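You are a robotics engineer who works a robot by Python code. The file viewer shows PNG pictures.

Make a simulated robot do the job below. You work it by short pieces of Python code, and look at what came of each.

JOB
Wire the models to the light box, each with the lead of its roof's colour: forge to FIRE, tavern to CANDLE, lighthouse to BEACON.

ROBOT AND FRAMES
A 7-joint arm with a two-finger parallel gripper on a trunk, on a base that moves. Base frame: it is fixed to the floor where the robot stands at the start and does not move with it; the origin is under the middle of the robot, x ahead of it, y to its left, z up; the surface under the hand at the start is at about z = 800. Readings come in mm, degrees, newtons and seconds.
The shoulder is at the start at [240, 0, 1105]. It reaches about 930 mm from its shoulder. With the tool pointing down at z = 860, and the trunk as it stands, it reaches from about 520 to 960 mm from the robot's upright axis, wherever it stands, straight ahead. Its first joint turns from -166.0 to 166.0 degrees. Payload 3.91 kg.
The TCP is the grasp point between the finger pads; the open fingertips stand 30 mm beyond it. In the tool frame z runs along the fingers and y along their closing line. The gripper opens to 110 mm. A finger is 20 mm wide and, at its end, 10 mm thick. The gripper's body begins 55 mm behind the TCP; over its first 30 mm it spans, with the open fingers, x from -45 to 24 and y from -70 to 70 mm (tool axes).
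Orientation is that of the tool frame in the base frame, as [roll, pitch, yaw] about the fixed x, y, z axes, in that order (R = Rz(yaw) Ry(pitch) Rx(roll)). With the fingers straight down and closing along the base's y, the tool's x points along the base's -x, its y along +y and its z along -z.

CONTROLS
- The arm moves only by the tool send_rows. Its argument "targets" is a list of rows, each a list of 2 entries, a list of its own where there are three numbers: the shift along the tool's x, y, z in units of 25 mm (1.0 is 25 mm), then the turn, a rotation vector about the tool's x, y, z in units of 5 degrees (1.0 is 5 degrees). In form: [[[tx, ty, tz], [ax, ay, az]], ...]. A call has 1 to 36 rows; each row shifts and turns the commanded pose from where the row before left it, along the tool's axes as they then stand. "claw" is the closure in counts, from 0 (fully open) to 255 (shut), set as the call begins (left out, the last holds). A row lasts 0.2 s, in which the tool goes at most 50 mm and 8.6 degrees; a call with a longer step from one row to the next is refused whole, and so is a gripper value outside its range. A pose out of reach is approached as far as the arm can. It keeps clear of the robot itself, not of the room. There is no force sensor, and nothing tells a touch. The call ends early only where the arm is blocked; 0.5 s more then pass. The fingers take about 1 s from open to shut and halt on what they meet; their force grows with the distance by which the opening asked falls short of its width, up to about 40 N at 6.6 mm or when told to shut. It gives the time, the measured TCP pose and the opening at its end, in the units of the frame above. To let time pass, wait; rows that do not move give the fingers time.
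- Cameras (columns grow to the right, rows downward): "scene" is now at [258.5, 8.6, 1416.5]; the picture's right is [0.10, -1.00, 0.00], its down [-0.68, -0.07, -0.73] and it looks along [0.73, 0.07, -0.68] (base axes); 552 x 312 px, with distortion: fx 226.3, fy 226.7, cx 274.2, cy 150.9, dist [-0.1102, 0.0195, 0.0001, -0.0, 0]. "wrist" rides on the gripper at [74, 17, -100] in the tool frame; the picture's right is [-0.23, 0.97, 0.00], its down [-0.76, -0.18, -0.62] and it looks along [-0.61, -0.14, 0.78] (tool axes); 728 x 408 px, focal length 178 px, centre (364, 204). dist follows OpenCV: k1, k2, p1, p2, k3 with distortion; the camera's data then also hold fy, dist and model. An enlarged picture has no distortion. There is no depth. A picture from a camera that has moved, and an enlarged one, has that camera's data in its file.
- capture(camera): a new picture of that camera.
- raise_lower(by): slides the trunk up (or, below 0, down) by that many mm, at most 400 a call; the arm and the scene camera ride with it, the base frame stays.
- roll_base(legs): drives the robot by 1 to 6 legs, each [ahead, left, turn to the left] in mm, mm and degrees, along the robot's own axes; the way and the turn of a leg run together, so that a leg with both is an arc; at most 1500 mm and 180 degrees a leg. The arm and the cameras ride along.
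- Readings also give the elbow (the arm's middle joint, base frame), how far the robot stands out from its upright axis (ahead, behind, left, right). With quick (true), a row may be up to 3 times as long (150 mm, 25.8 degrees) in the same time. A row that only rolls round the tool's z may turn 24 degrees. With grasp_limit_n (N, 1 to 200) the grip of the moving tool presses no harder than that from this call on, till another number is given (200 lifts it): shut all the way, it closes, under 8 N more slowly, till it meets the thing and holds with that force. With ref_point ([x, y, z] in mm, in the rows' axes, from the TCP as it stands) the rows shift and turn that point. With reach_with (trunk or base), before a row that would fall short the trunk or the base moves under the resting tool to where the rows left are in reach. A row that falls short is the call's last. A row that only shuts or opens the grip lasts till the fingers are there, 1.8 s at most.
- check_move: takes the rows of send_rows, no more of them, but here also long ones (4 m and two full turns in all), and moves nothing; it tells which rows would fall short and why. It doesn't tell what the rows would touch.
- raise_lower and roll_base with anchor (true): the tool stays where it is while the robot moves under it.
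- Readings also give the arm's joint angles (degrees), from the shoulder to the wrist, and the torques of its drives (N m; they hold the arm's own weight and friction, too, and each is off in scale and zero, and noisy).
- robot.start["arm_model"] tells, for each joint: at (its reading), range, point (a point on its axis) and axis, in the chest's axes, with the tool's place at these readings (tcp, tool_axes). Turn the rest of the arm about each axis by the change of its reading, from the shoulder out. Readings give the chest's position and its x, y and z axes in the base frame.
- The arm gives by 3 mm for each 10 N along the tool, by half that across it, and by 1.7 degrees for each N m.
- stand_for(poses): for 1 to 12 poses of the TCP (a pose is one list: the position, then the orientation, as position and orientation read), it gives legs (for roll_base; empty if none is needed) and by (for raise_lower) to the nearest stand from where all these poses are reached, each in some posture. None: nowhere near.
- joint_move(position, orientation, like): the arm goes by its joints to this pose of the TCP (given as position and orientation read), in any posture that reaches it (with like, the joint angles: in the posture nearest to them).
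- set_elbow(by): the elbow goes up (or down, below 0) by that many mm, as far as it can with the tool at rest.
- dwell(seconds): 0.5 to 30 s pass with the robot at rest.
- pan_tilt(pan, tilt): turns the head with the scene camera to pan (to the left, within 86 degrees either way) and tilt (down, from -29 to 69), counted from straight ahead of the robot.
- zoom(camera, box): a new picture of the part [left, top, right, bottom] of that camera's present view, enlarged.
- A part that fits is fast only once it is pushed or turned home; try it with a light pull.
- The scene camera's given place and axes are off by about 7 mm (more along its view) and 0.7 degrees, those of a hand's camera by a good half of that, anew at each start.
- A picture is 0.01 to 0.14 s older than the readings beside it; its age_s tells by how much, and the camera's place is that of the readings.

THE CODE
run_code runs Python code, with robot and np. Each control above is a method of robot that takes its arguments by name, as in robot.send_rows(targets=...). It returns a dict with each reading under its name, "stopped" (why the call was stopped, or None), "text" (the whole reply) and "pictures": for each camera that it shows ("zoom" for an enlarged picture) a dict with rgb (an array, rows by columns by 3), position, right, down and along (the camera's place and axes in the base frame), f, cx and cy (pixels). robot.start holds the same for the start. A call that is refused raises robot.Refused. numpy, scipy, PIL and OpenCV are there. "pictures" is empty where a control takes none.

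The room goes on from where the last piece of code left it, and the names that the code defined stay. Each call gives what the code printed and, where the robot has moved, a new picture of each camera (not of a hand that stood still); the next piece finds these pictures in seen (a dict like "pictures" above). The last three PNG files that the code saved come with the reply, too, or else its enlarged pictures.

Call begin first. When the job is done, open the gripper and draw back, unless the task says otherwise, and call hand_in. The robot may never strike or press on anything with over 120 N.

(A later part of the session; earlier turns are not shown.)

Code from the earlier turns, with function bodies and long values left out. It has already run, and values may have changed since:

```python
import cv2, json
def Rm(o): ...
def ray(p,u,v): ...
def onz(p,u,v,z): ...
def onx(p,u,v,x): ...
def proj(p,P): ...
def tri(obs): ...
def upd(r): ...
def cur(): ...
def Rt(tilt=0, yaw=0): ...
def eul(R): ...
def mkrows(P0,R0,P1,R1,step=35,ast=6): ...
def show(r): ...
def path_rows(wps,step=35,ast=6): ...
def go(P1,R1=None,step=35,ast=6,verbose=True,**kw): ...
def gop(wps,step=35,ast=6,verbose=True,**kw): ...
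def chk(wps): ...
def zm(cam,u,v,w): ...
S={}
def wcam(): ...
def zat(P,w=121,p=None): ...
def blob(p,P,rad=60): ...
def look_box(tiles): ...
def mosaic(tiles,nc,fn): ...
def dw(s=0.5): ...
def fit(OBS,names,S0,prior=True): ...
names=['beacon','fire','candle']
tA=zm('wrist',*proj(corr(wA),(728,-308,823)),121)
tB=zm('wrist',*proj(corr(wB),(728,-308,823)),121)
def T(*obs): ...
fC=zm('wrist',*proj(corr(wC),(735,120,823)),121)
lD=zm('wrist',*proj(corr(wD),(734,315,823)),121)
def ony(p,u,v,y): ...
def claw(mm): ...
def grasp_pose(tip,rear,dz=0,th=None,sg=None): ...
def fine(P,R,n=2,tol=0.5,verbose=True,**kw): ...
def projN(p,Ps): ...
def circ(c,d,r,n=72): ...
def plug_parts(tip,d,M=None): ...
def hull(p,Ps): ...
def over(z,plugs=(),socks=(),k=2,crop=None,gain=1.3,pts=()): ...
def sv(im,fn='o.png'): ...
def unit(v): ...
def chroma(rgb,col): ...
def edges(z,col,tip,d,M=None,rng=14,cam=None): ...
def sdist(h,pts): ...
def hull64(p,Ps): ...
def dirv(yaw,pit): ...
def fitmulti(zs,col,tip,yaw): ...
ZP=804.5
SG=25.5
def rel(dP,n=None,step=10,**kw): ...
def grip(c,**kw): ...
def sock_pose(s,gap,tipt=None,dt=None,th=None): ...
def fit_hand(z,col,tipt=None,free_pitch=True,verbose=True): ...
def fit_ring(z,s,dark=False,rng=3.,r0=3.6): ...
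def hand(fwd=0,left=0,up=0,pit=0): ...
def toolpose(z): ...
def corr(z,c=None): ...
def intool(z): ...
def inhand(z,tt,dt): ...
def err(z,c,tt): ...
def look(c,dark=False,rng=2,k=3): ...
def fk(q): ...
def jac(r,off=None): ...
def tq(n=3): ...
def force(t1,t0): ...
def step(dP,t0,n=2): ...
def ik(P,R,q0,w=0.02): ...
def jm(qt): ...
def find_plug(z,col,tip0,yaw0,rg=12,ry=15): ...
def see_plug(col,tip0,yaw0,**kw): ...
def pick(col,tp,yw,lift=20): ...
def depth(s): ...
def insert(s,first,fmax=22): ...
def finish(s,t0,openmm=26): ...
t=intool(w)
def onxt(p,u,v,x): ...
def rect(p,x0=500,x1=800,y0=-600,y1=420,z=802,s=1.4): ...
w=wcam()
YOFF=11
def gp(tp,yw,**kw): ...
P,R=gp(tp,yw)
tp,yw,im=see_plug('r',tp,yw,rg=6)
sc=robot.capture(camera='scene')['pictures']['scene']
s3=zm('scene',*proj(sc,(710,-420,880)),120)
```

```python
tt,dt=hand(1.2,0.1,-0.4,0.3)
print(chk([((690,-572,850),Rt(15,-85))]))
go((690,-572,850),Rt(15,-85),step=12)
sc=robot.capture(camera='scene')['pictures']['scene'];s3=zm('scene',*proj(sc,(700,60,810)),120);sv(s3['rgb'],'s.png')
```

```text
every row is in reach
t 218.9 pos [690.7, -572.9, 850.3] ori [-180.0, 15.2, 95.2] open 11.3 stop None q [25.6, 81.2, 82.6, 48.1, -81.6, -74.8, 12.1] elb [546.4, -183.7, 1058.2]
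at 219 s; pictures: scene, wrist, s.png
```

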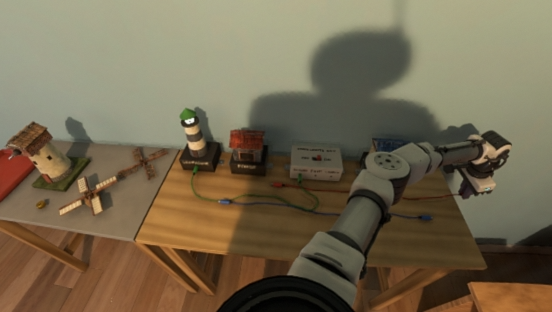

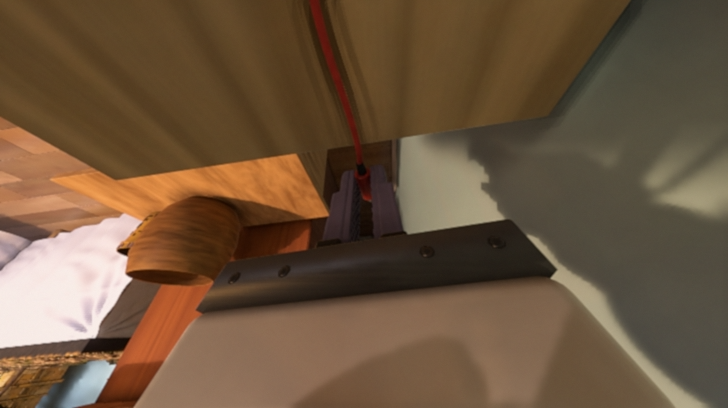

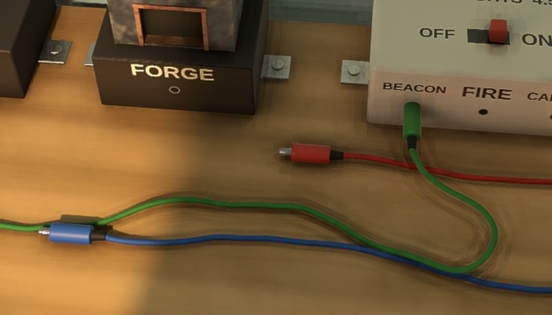

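```python
P1,R1=sock_pose(S['fire']+[0,5,0],16,tt)
wps=[((660,-510,875),Rt(15,-55)),((630,-410,885),Rt(15,-5)),((630,-250,885),R1),((660,-100,885),R1),(P1+[-5,0,20],R1),(P1,R1)]
print(chk(wps))
gop(wps,step=20,verbose=False);show(dw())
z,c,e,im=look(S['fire'],dark=True,rng=3);sv(im)
```

```text
every row is in reach
t 226.7 pos [682.8, -77.9, 851.4] ori [180.0, 14.9, 179.8] open 11.3 stop None q [-51.4, 79.5, 93.7, 123.7, -65.0, -88.3, -72.1] elb [486.5, 253.4, 1039.4]
ring [732.24 -84.39 823.67] 38.5 err [16.16 -6.21 -1.62] err vs prior [16.16 -6.26 -2.47] tool [682.46 -78.19 851.98]
at 227 s; pictures: scene, wrist, o.png
```

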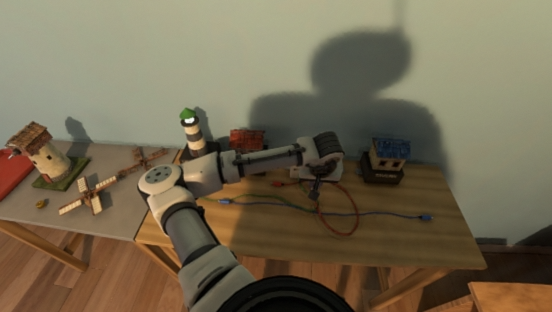

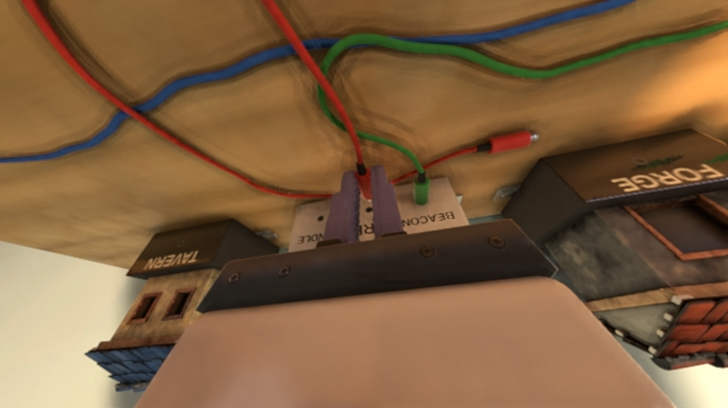

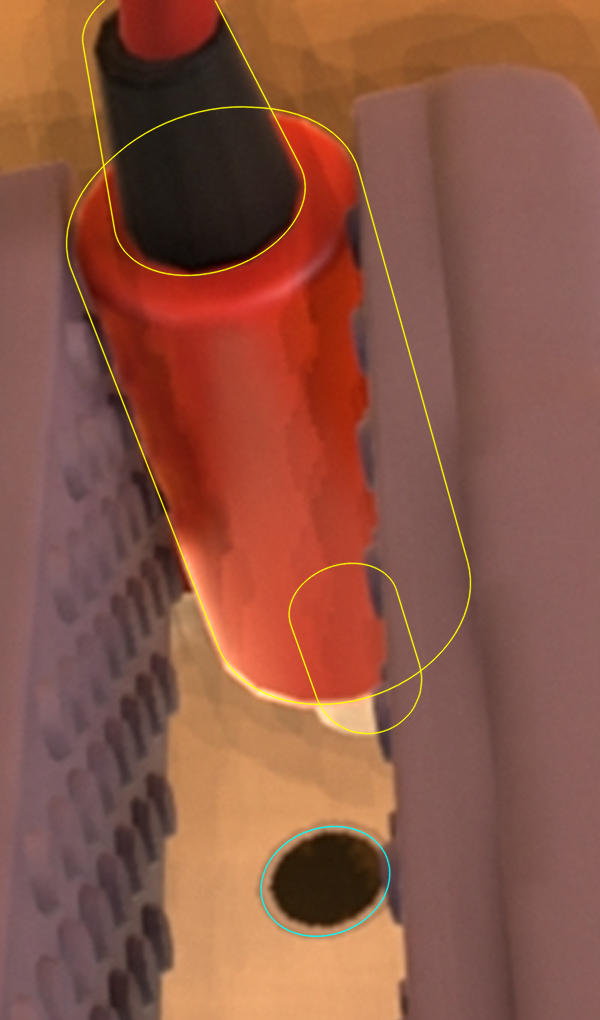

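```python
def align(s,e,dark):
    rel([e[0]-9,e[1]*0.9,e[2]*0.6],step=5);dw()
    z,c,e,im1=look(s,dark=dark,rng=1.75)
    rel([e[0]-4,e[1]*0.7,(e[2]+0.3)*0.6],step=4);dw()
    z,c,e,im2=look(s,dark=dark,rng=1.75);sv(np.hstack([im1,im2]));return e
e=align(S['fire'],e,True)
```

```text
ring [732.24 -84.24 824.22] 15.8 err [ 8.18 -0.42  0.44] err vs prior [ 8.18 -0.62 -0.96] tool [690.42 -83.84 850.45]
ring [732.24 -82.79 824.27] 13.7 err [ 4.26 -0.49 -0.78] err vs prior [ 4.26 -2.14 -2.23] tool [694.34 -82.34 851.71]
at 229 s; pictures: scene, wrist, o.png
```

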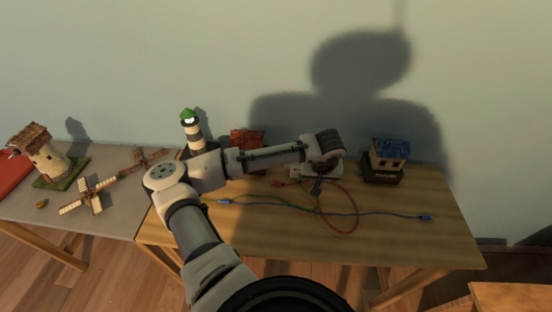

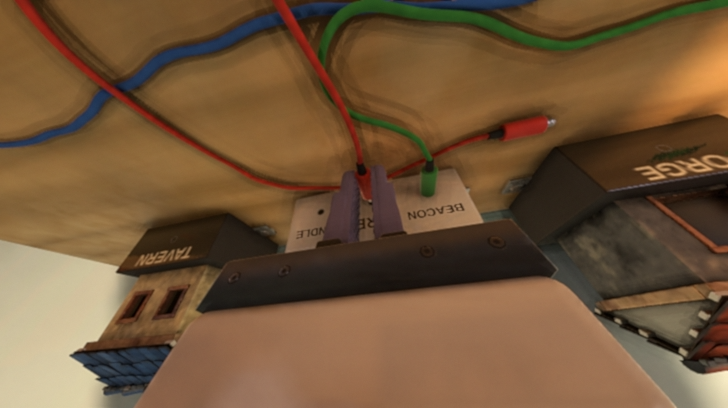

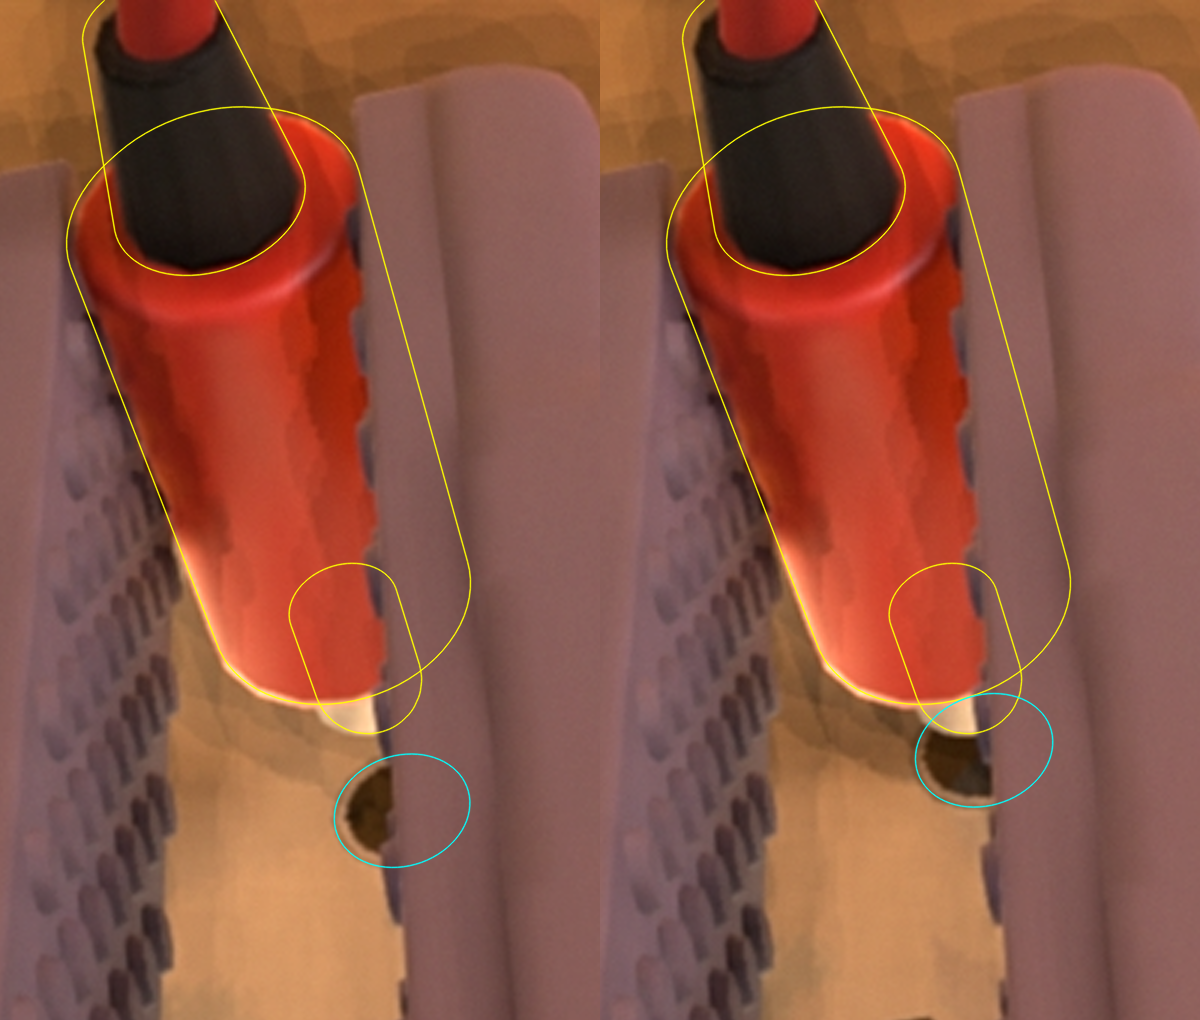

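```python
t0,ok=insert(S['fire'],(-0.3,-0.3),fmax=20)
z,c,e,im=look(S['fire'],dark=True,rng=0);sv(im)
```

```text
start depth -3.3
pos [696.6, -83.4, 850.1] [180.0, 14.9, 179.8] open 11.3 F [-0.04  0.3  -0.22]
   depth -2.0
pos [698.8, -84.1, 850.1] [179.8, 14.7, 179.8] open 11.7 F [ 0.91 -1.85  1.17]
   depth 0.1
pos [699.9, -84.2, 849.1] [179.9, 14.7, 179.7] open 11.7 F [ 1.93 -0.5   0.83]
   depth 1.2
pos [701.9, -82.9, 850.3] [179.8, 14.6, 179.8] open 11.7 F [ 3.16 -2.89  1.21]
   depth 3.2
pos [702.6, -83.2, 850.2] [179.7, 14.4, 179.9] open 11.7 F [ 5.94 -2.69  0.9 ]
   depth 3.8
pos [702.5, -84.0, 851.4] [179.7, 14.4, 179.9] open 11.7 F [ 7.62 -3.11 -1.77]
   depth 3.7
pos [707.0, -84.2, 850.9] [179.6, 14.6, 179.9] open 11.7 F [ 5.14 -2.94 -0.42]
   depth 8.3
pos [707.4, -84.2, 851.1] [179.5, 14.2, 179.8] open 11.7 F [ 8.03 -3.63 -0.44]
   depth 8.5
pos [708.9, -84.0, 850.8] [179.5, 13.8, 179.8] open 11.7 F [11.85 -4.31  0.35]
   depth 9.8
pos [709.1, -84.0, 851.0] [179.7, 13.6, 179.6] open 11.7 F [14.92 -4.23  3.48]
   depth 9.9
pos [709.2, -84.1, 851.2] [179.5, 13.2, 179.8] open 11.7 F [19.23 -6.05  4.54]
   depth 9.8
pos [708.2, -84.1, 851.4] [179.4, 12.9, 179.8] open 11.7 F [22.81 -6.68  5.67]
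   depth 8.6
ring [732.24 -84.34 823.12] 3.7 err [-8.48 -0.74 -1.05] err vs prior [-8.48 -0.84 -1.35] tool [708.   -83.93 851.97]
at 251 s; pictures: scene, wrist, o.png
```

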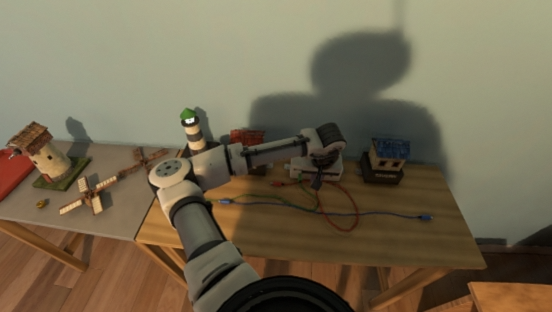

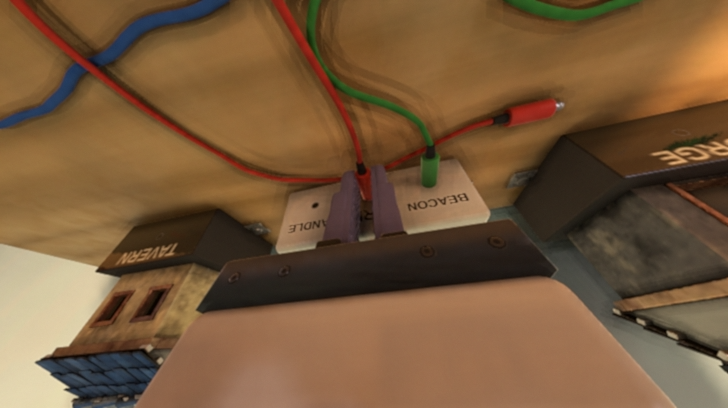

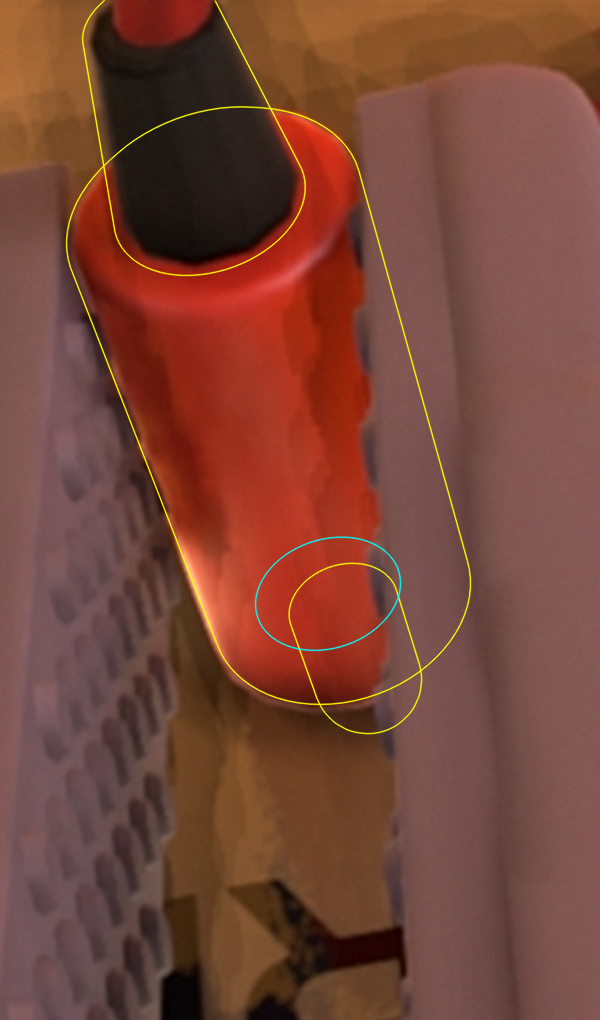

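```python
def finish(s,t0,openmm=26,thr=-1.0):
    F=step([-7,0,0],t0,n=4)
    for i in range(10):
        F=step([-1.2,0,0],t0)
        if F[0]<thr:break
    print('depth under pull',round(depth(s),1))
    F=step([8,0,0],t0,n=4)
    for i in range(4):
        if F[0]>15:break
        F=step([1.5,0,0],t0)
    print('depth pressed',round(depth(s),1))
    for i in range(5):
        F=step([-min(4,max(1,(F[0]-2)/2.4)),0,0],t0)
        if F[0]<4.5:break
    grip(claw(openmm));rel([-8,0,50],step=15)
finish(S['fire'],t0)
gop([((660,-40,930),Rt(15,30)),((665,20,900),Rt(15,85))],verbose=False,claw=claw(30));show(dw())
w=wcam();sv(rect(w,y0=-200,y1=300,s=2),'r.png')
```

```text
pos [707.8, -84.0, 851.0] [179.6, 13.8, 179.8] open 11.7 F [11.19 -3.99  2.93]
pos [707.7, -84.0, 850.9] [179.6, 13.9, 179.9] open 11.7 F [ 7.75 -3.51  1.97]
pos [707.5, -83.8, 851.6] [179.7, 14.1, 179.8] open 11.7 F [ 5.65 -3.19  2.52]
pos [707.3, -83.8, 851.5] [179.7, 14.6, 179.8] open 11.7 F [ 4.61 -3.12 -0.49]
pos [707.2, -83.8, 851.4] [179.7, 14.7, 179.8] open 11.7 F [ 2.73 -2.87 -0.34]
pos [707.2, -83.8, 851.3] [179.7, 14.7, 179.8] open 11.7 F [ 1.19 -2.69 -1.32]
pos [707.1, -83.8, 851.2] [179.8, 15.1, 179.9] open 11.7 F [-0.72 -2.13 -1.83]
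pos [707.4, -84.2, 851.1] [179.7, 15.2, 180.0] open 11.7 F [-4.51 -1.76 -0.41]
depth under pull 8.9
pos [707.9, -84.1, 851.6] [179.6, 14.3, 179.8] open 11.7 F [ 7.97 -3.8  -0.49]
pos [707.6, -83.6, 851.4] [179.6, 13.7, 179.8] open 11.7 F [11.31 -4.07  2.68]
pos [707.6, -83.8, 851.4] [179.4, 13.7, 179.7] open 11.7 F [14.25 -6.43  1.48]
pos [707.8, -83.8, 851.5] [179.3, 13.4, 179.8] open 11.7 F [17.96 -6.39  1.74]
depth pressed 8.5
pos [707.6, -83.8, 851.4] [179.5, 13.8, 179.8] open 11.7 F [ 9.73 -5.61  2.42]
pos [707.3, -83.8, 851.1] [179.5, 14.2, 179.9] open 11.7 F [ 4.76 -5.43  1.49]
pos [707.2, -83.7, 851.0] [179.6, 14.5, 179.9] open 11.7 F [ 2.25 -3.09  1.41]
t 282.3 pos [664.6, 20.2, 901.9] ori [179.9, 15.4, -95.1] open 30.5 stop None q [-55.5, 85.2, 92.5, 119.8, -76.6, -103.5, -148.2] elb [471.3, 276.0, 1100.7]
at 282 s; pictures: scene, wrist, r.png
```

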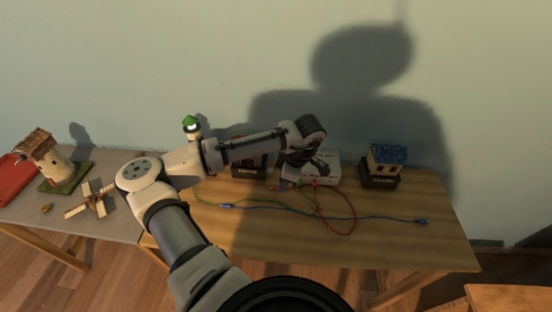

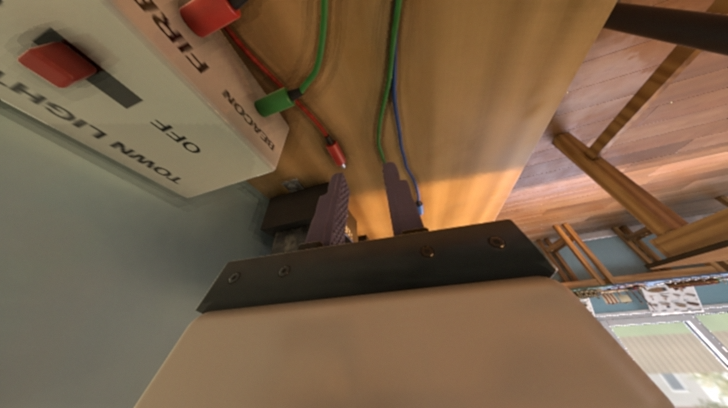

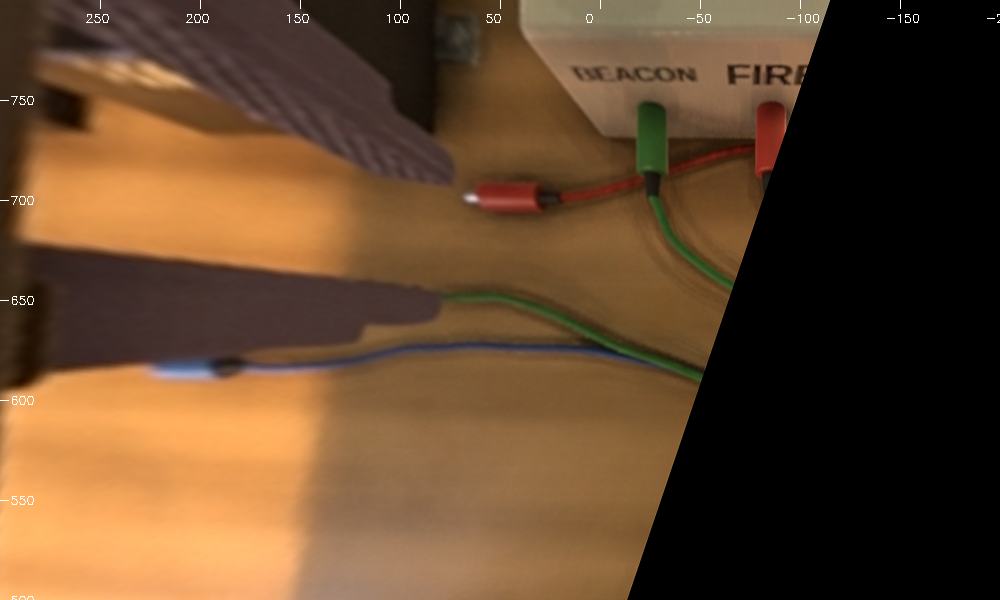

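```python
YOFF=0
tp,yw=np.array([701,68,ZP]),90
P,R=gp(tp,yw);print(P,chk([(P+[0,0,40],R),(P,R)]))
go(P+[0,-3,40],R,step=15,verbose=False);show(dw())
tp,yw,im=see_plug('r',tp,yw,rg=6);sv(im)
```

```text
[701.    35.51 830.58] every row is in reach
t 284.2 pos [701.3, 32.7, 869.5] ori [179.9, 14.9, -90.1] open 30.5 stop None q [-53.3, 86.5, 95.9, 111.3, -76.8, -98.5, -148.0] elb [484.1, 265.6, 1098.3]
plug [701.49  65.29  89.37] 108 1.2815570463842145
at 284 s; pictures: scene, wrist, o.png
```

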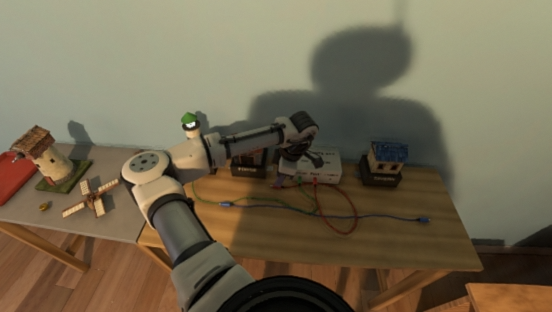

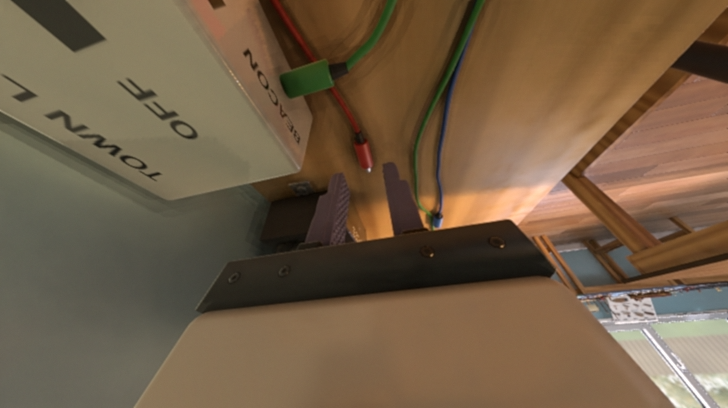

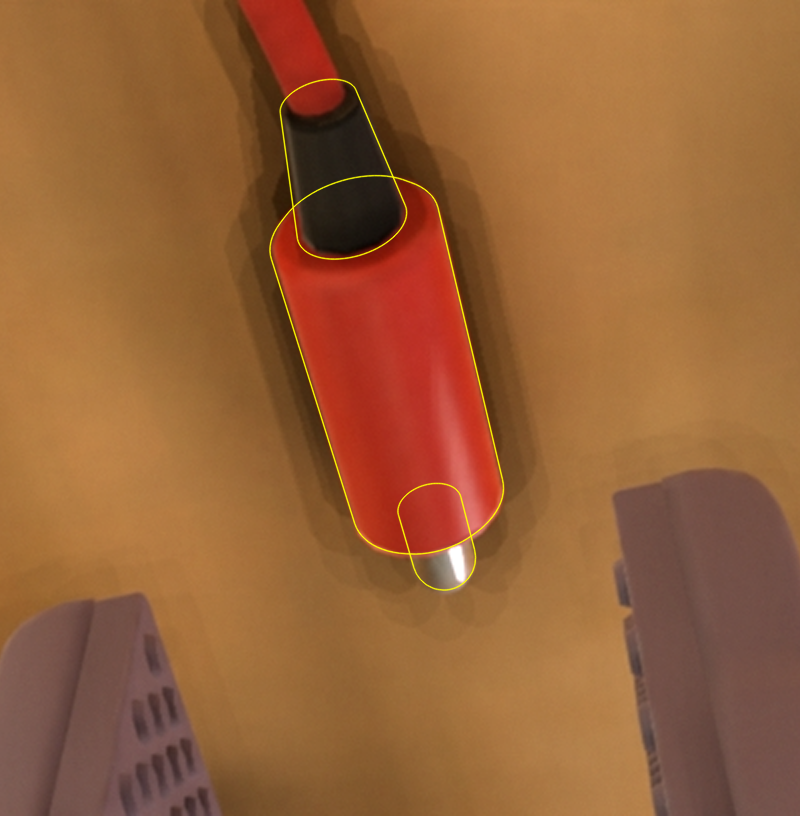

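```python
za,zb=pick('r',tp,yw,lift=15)
```

```text
plug [701.1   66.83  89.44] 110 1.527664465013362
t 288.5 pos [699.7, 34.0, 831.7] ori [-180.0, 15.0, -90.4] open 30.3 stop None q [-53.2, 83.3, 99.4, 110.1, -72.4, -96.2, -147.4] elb [480.7, 266.0, 1075.4]
goal [700.78  34.34 830.58] F [ 0.53  0.22 -4.25]
t 290.2 pos [702.0, 33.2, 831.8] ori [-179.9, 15.0, -90.4] open 11.6 stop None q [-53.2, 83.3, 99.4, 110.1, -72.3, -96.1, -147.5] elb [480.5, 262.9, 1077.9]
up est -1.482773126802634
opening 11.4
at 292 s; pictures: scene, wrist, o.png
```

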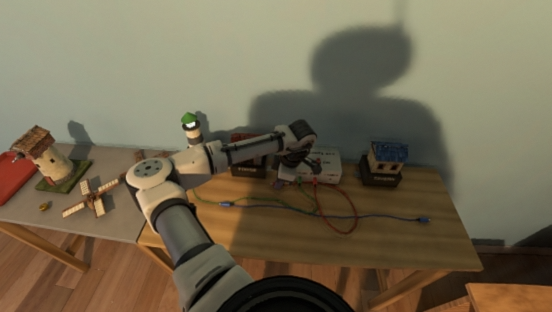

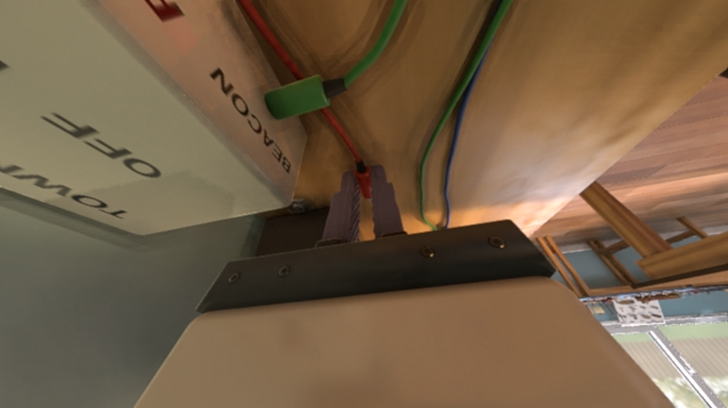

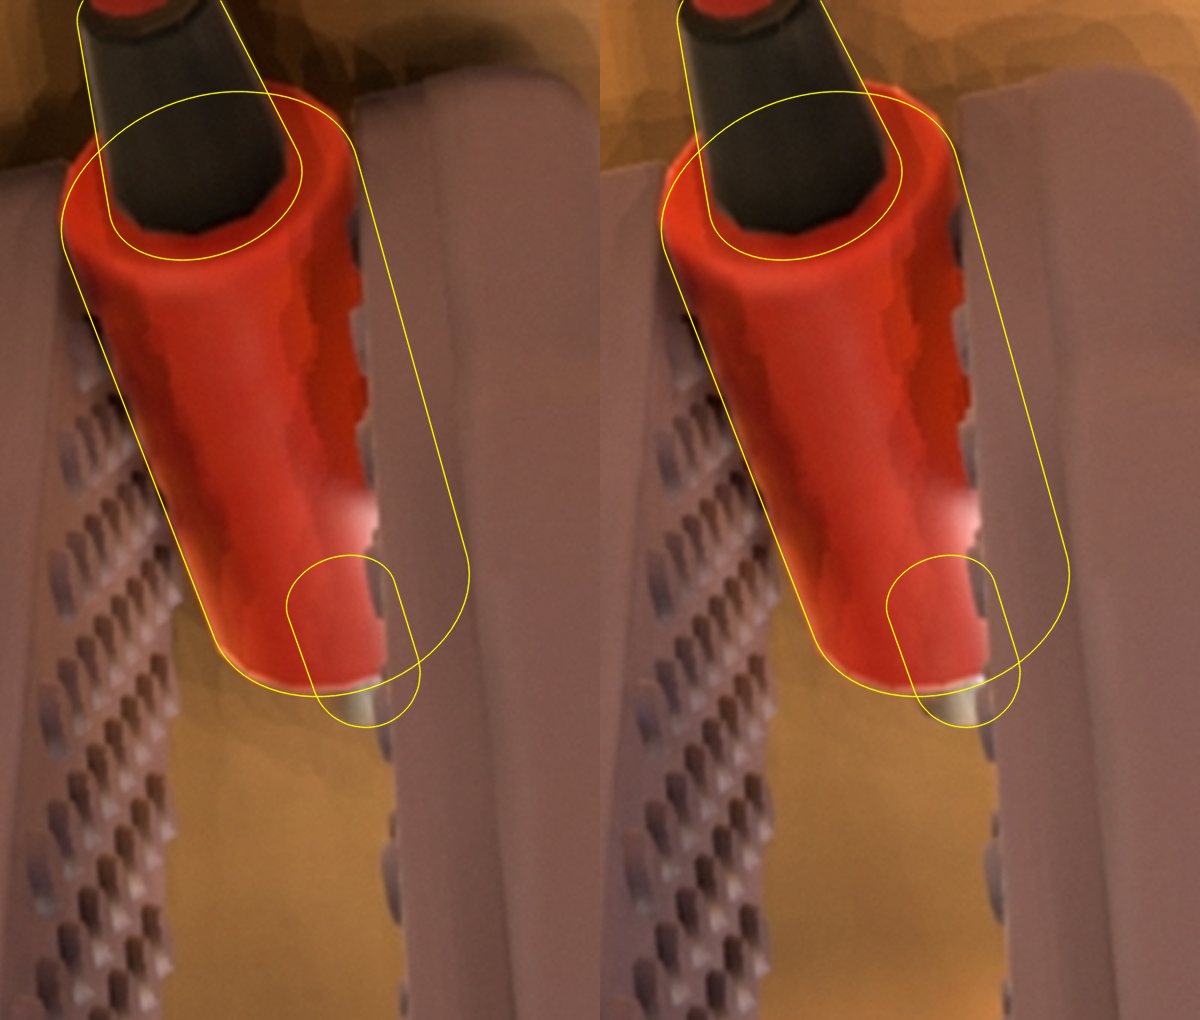

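```python
tt,dt=hand(-0.1,0.15,-0.4,-0.3)
print(onx(corr(fC),478,178,732.8),onz(corr(fC),478,178,823.3),onx(corr(lD),412.5,192.5,732.8),T((tA,350,225),(tB,340,219)))
S['forge']=onx(corr(fC),478,178,732.8)
P1,R1=sock_pose(S['forge']+[0,5,0],18,tt)
wps=[((675,40,848),Rt(15,90)),((657,110,850),Rt(15,85)),((657,152,852),Rt(15,40)),((660,152,852),R1),(P1,R1)]
print(chk(wps))
gop(wps,step=14,verbose=False);show(dw())
z,c,e,im=look(S['forge'],dark=False,rng=3);sv(im)
```

```text
[732.8  145.24 822.85] [732.32 145.22 823.3 ] [732.8  325.39 822.39] (array([ 730.52, -313.23,  824.41]), array([0.54, 0.54]))
every row is in reach
t 297.4 pos [682.3, 150.9, 850.3] ori [180.0, 15.1, 180.0] open 11.4 stop None q [-80.3, 90.6, 101.9, 119.6, -74.2, -68.1, -42.7] elb [334.4, 349.4, 1118.6]
ring [732.8  145.44 823.15] 35.4 err [18.19 -4.88 -1.44] err vs prior [18.19 -5.08 -1.74] tool [682.16 150.17 850.86]
at 297 s; pictures: scene, wrist, o.png
```

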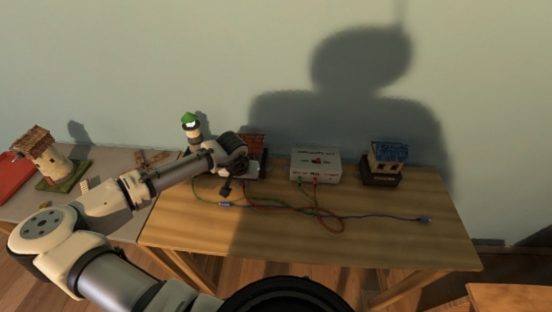

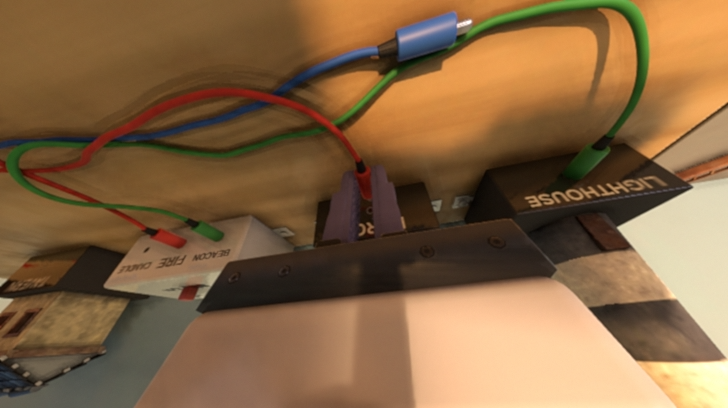

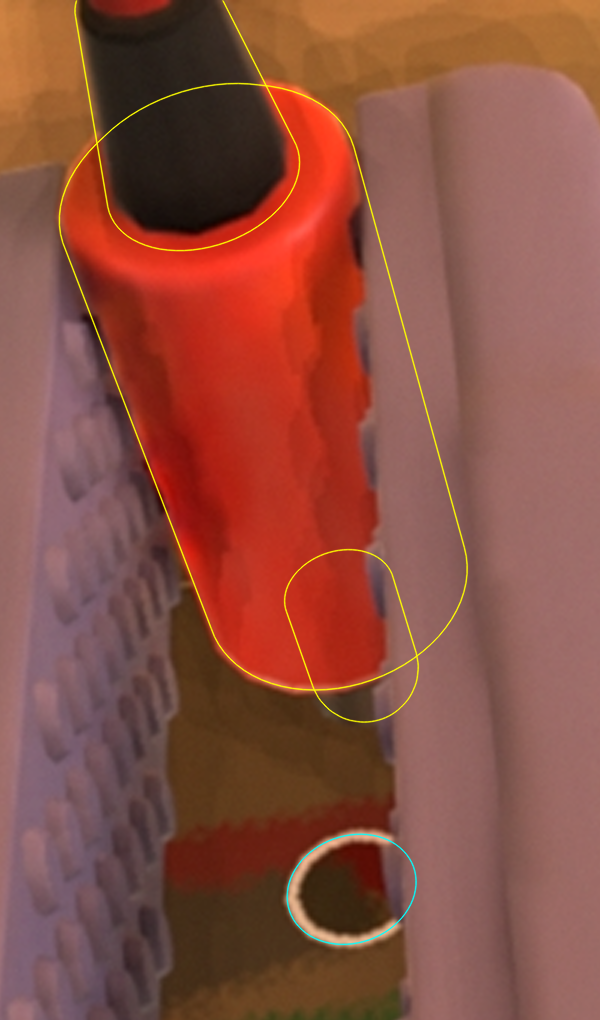

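```python
e=align(S['forge'],e,False)
sc=robot.capture(camera='scene')['pictures']['scene'];s3=zm('scene',290,195,170);sv(cv2.resize(s3['rgb'],None,fx=2,fy=2,interpolation=cv2.INTER_CUBIC),'s.png')
```

```text
ring [732.8  145.49 822.8 ] 21.9 err [ 9.68 -0.84 -0.02] err vs prior [ 9.68 -1.09  0.03] tool [690.68 146.13 849.12]
ring [732.8  146.69 824.45] 17.4 err [3.72 0.11 0.41] err vs prior [ 3.72 -1.34 -1.19] tool [696.64 146.39 850.33]
at 300 s; pictures: scene, wrist, o.png, s.png
```

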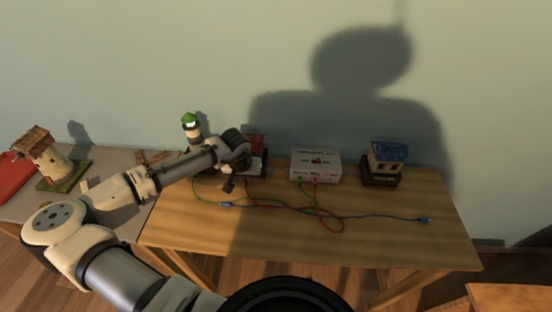

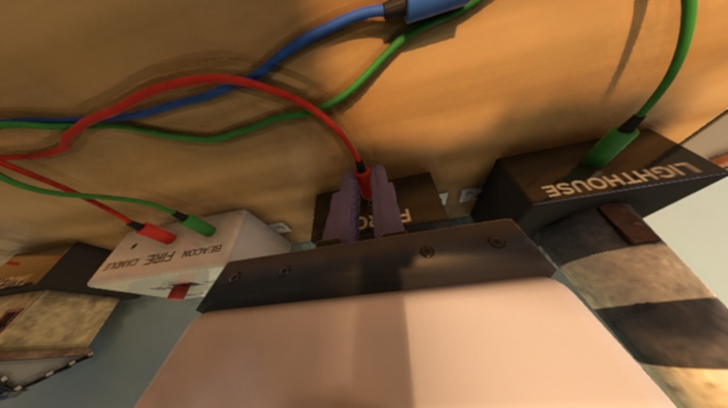

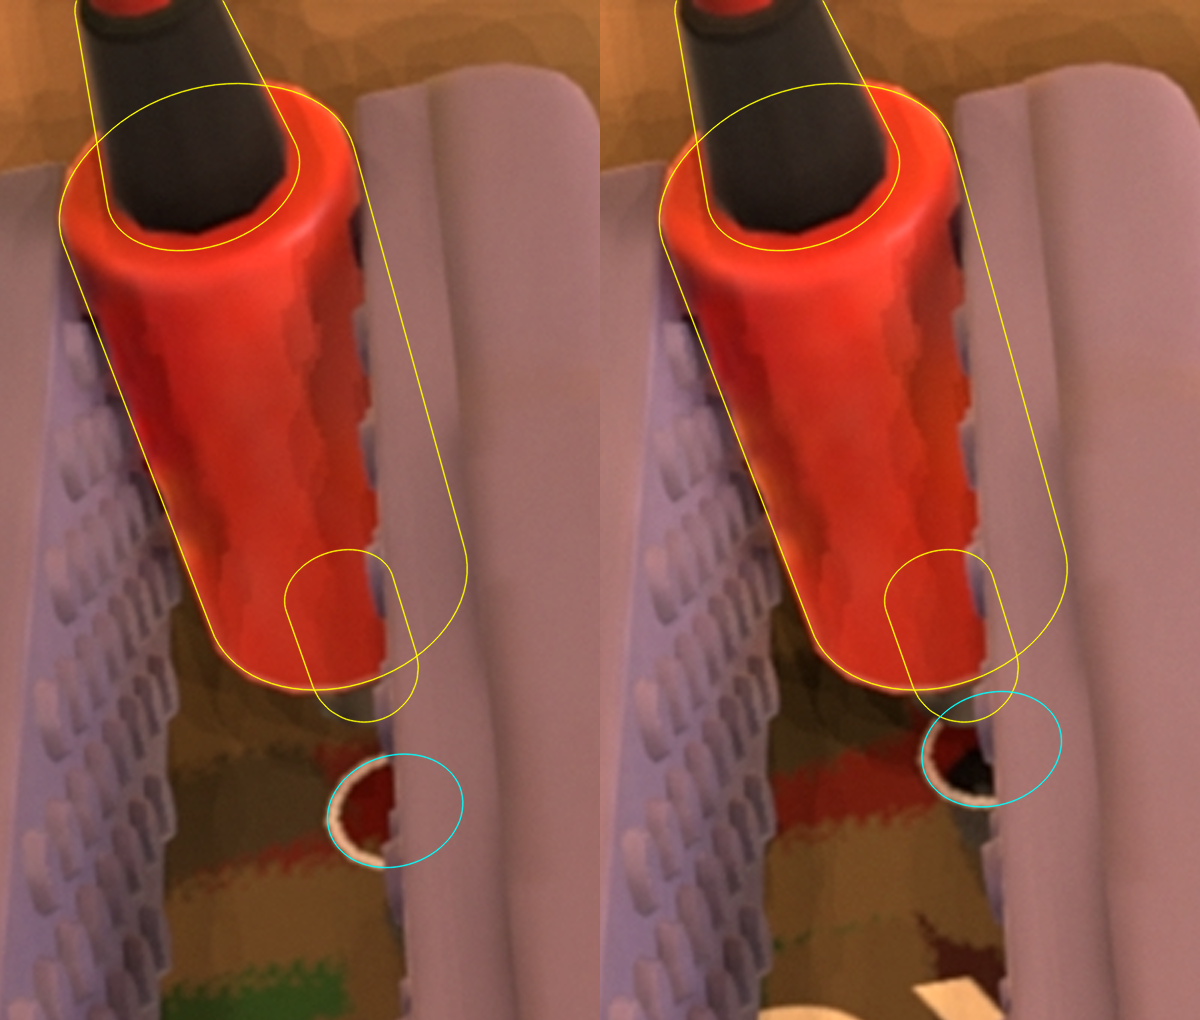

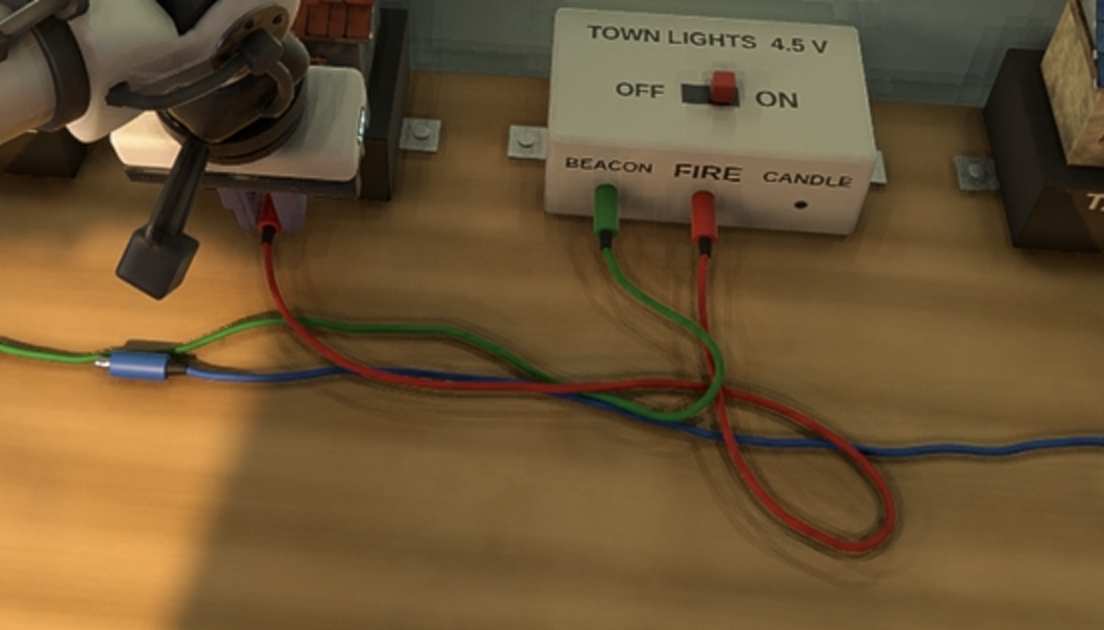

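```python
t0,ok=insert(S['forge'],(0.0,0.2),fmax=19)
z,c,e,im=look(S['forge'],dark=False,rng=0);sv(im)
```

```text
start depth -3.3
pos [699.7, 145.7, 850.7] [180.0, 15.1, 180.0] open 11.4 F [ 1.24 -0.91 -2.72]
   depth -0.7
pos [702.2, 146.6, 850.9] [180.0, 15.1, 180.0] open 11.4 F [ 2.35 -0.65 -2.96]
   depth 1.8
pos [703.5, 147.6, 850.1] [180.0, 15.0, 180.0] open 11.4 F [ 3.87 -0.33 -2.52]
   depth 3.1
pos [703.6, 146.1, 850.2] [179.7, 14.8, -179.9] open 11.4 F [ 5.95 -1.83 -2.4 ]
   depth 3.1
pos [705.1, 146.1, 849.2] [179.8, 14.7, -179.9] open 11.4 F [ 7.5  -1.91 -1.48]
   depth 4.5
pos [707.0, 146.6, 850.9] [179.9, 14.8, -179.9] open 11.4 F [ 5.58 -1.6  -1.3 ]
   depth 6.5
pos [709.1, 146.5, 851.6] [179.9, 14.5, 180.0] open 11.4 F [ 8.35 -0.98 -1.01]
   depth 8.5
pos [709.4, 146.5, 851.8] [180.0, 14.2, -180.0] open 11.4 F [12.35 -1.14 -0.68]
   depth 8.6
pos [709.1, 147.5, 849.5] [179.8, 13.5, 180.0] open 11.4 F [16.15 -2.94  1.16]
   depth 8.0
pos [709.2, 147.5, 849.6] [179.8, 13.4, 180.0] open 11.4 F [21.85 -3.16 -0.16]
   depth 8.0
ring [732.8  144.94 822.6 ] -3.3 err [-8.18 -1.93 -0.73] err vs prior [-8.18 -1.63 -0.48] tool [709.3  146.6  850.52]
at 318 s; pictures: scene, wrist, o.png
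```

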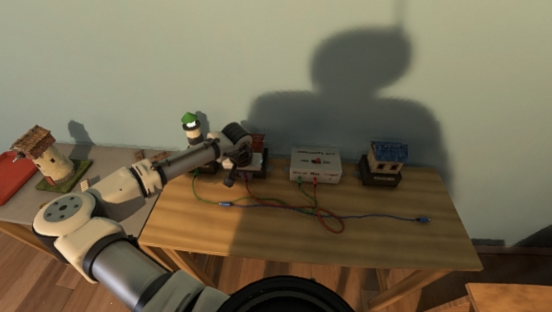

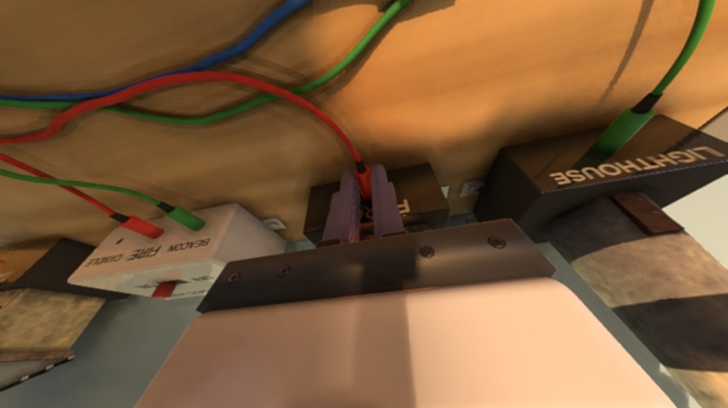

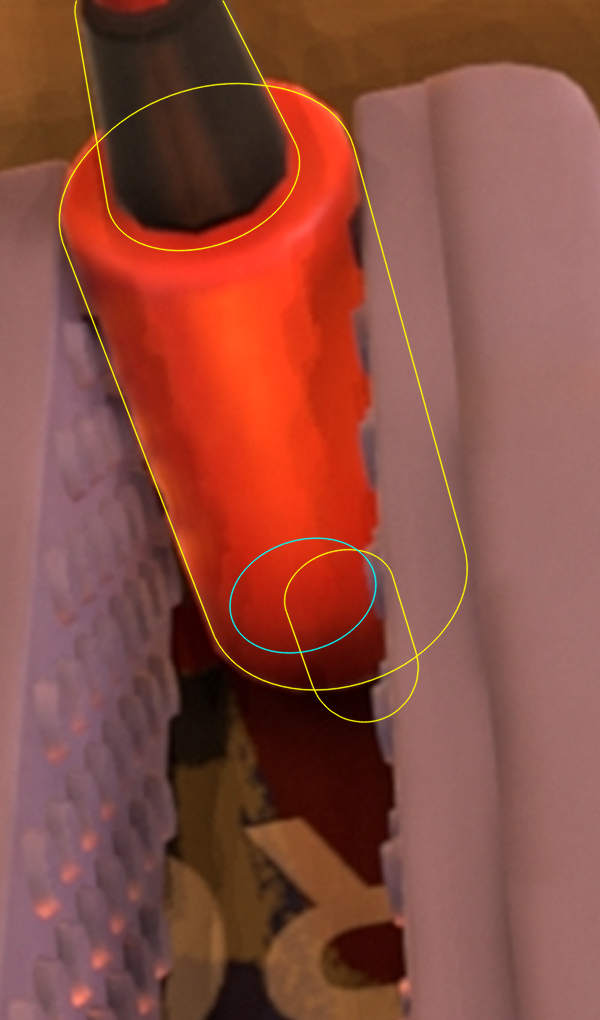

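```python
finish(S['forge'],t0)
gop([((650,150,920),Rt(15,20)),((615,180,900),Rt(15,88))],verbose=False,claw=claw(30));show(dw())
w=wcam();sv(rect(w,y0=-100,y1=400,s=2),'r.png')
tp,yw,im=see_plug('b',(616,223,ZP),89,rg=9);sv(im)
```

```text
pos [708.6, 147.5, 849.1] [179.8, 14.5, -179.9] open 11.4 F [ 7.05 -2.41 -2.26]
pos [708.2, 146.0, 850.5] [179.8, 14.9, -180.0] open 11.4 F [ 4.99 -2.15 -2.15]
pos [708.1, 146.0, 850.4] [179.8, 15.0, -180.0] open 11.4 F [ 3.26 -1.95 -3.53]
pos [708.0, 145.9, 850.3] [179.8, 15.1, -179.8] open 11.4 F [ 0.85 -2.51 -3.06]
pos [707.9, 145.9, 850.2] [179.8, 15.5, -179.7] open 11.4 F [-3.1  -2.05 -2.43]
depth under pull 7.7
pos [708.6, 146.0, 850.8] [179.8, 14.1, -180.0] open 11.4 F [14.21 -3.71 -1.82]
pos [708.7, 146.0, 850.9] [179.9, 13.9, -179.9] open 11.4 F [15.98 -3.47 -1.61]
depth pressed 7.8
pos [708.3, 146.1, 850.6] [179.9, 14.6, 179.9] open 11.4 F [ 6.94 -1.2  -2.13]
pos [708.2, 146.1, 850.4] [179.8, 15.0, -180.0] open 11.4 F [ 3.74 -1.13 -2.64]
t 340.3 pos [617.2, 180.7, 899.7] ori [179.9, 14.6, -92.1] open 30.7 stop None q [-80.8, 92.7, 96.0, 124.5, -78.0, -93.5, -131.9] elb [331.5, 346.4, 1137.9]
plug [615.58 222.39  89.97] 94 0.31937097145756765
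at 340 s; pictures: scene, wrist, r.png, o.png
```

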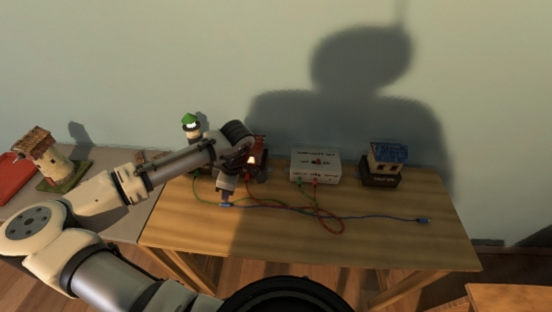

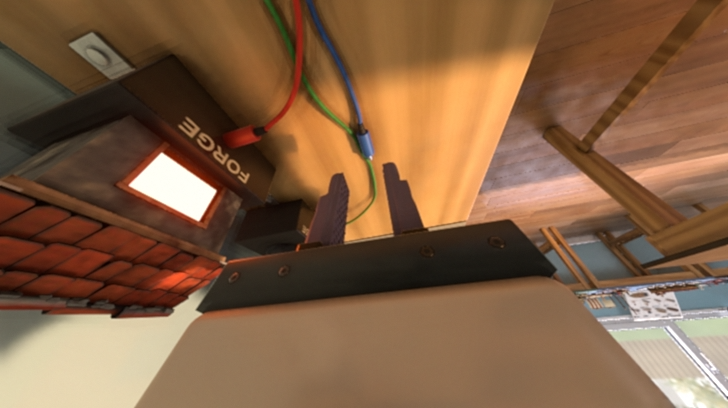

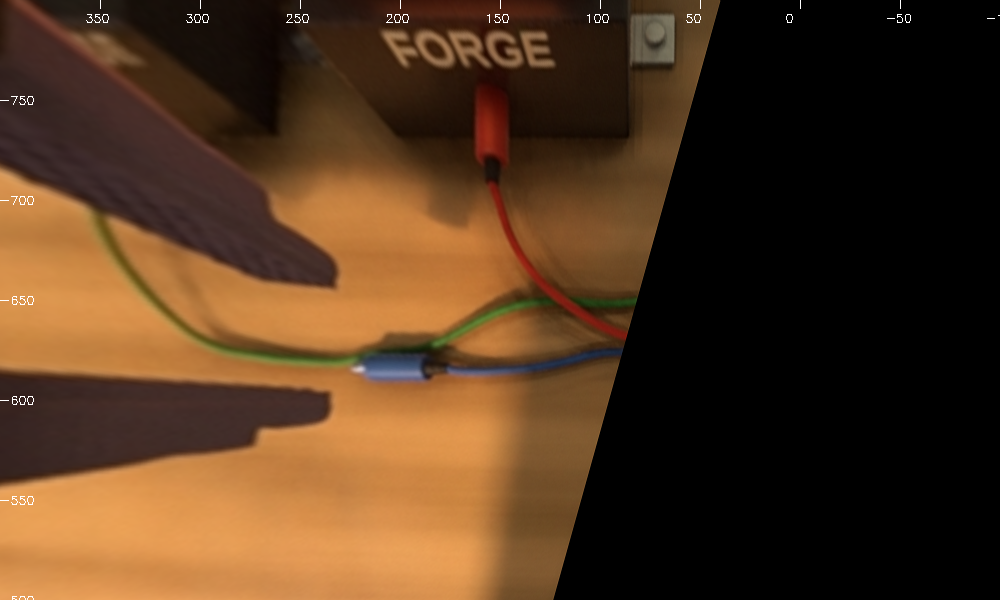

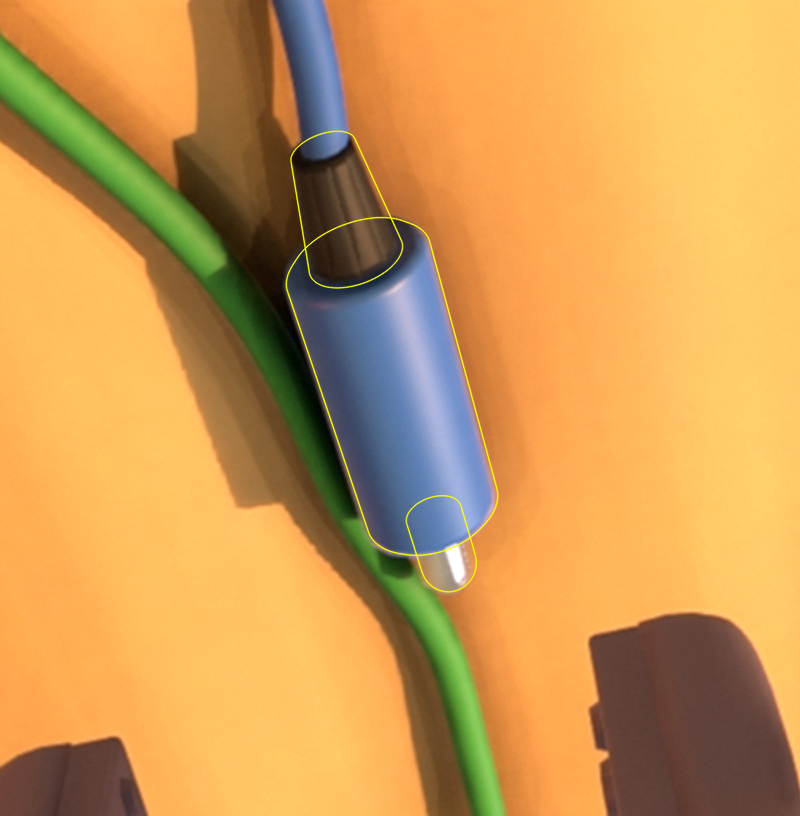

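```python
tp,yw=np.array([607,-449,ZP]),-90
P,R=gp(tp,yw)
wps=[((600,100,960),Rt(15,40)),((600,-200,960),Rt(15,-40)),(P+[0,0,100],R),(P+[0,0,38],R)]
print(chk(wps+[(P,R)]))
gop(wps,verbose=False);show(dw())
tp,yw,im=see_plug('b',tp,yw,rg=9);sv(im)
```

```text
every row is in reach
t 347.7 pos [606.1, -418.5, 866.4] ori [179.9, 15.1, 89.6] open 30.7 stop None q [-4.9, 87.4, 94.0, 99.6, -85.4, -71.5, -4.9] elb [601.4, -3.3, 1087.3]
plug [ 607.26 -448.68  -91.51] 112 1.663311183891381
at 348 s; pictures: scene, wrist, o.png
```

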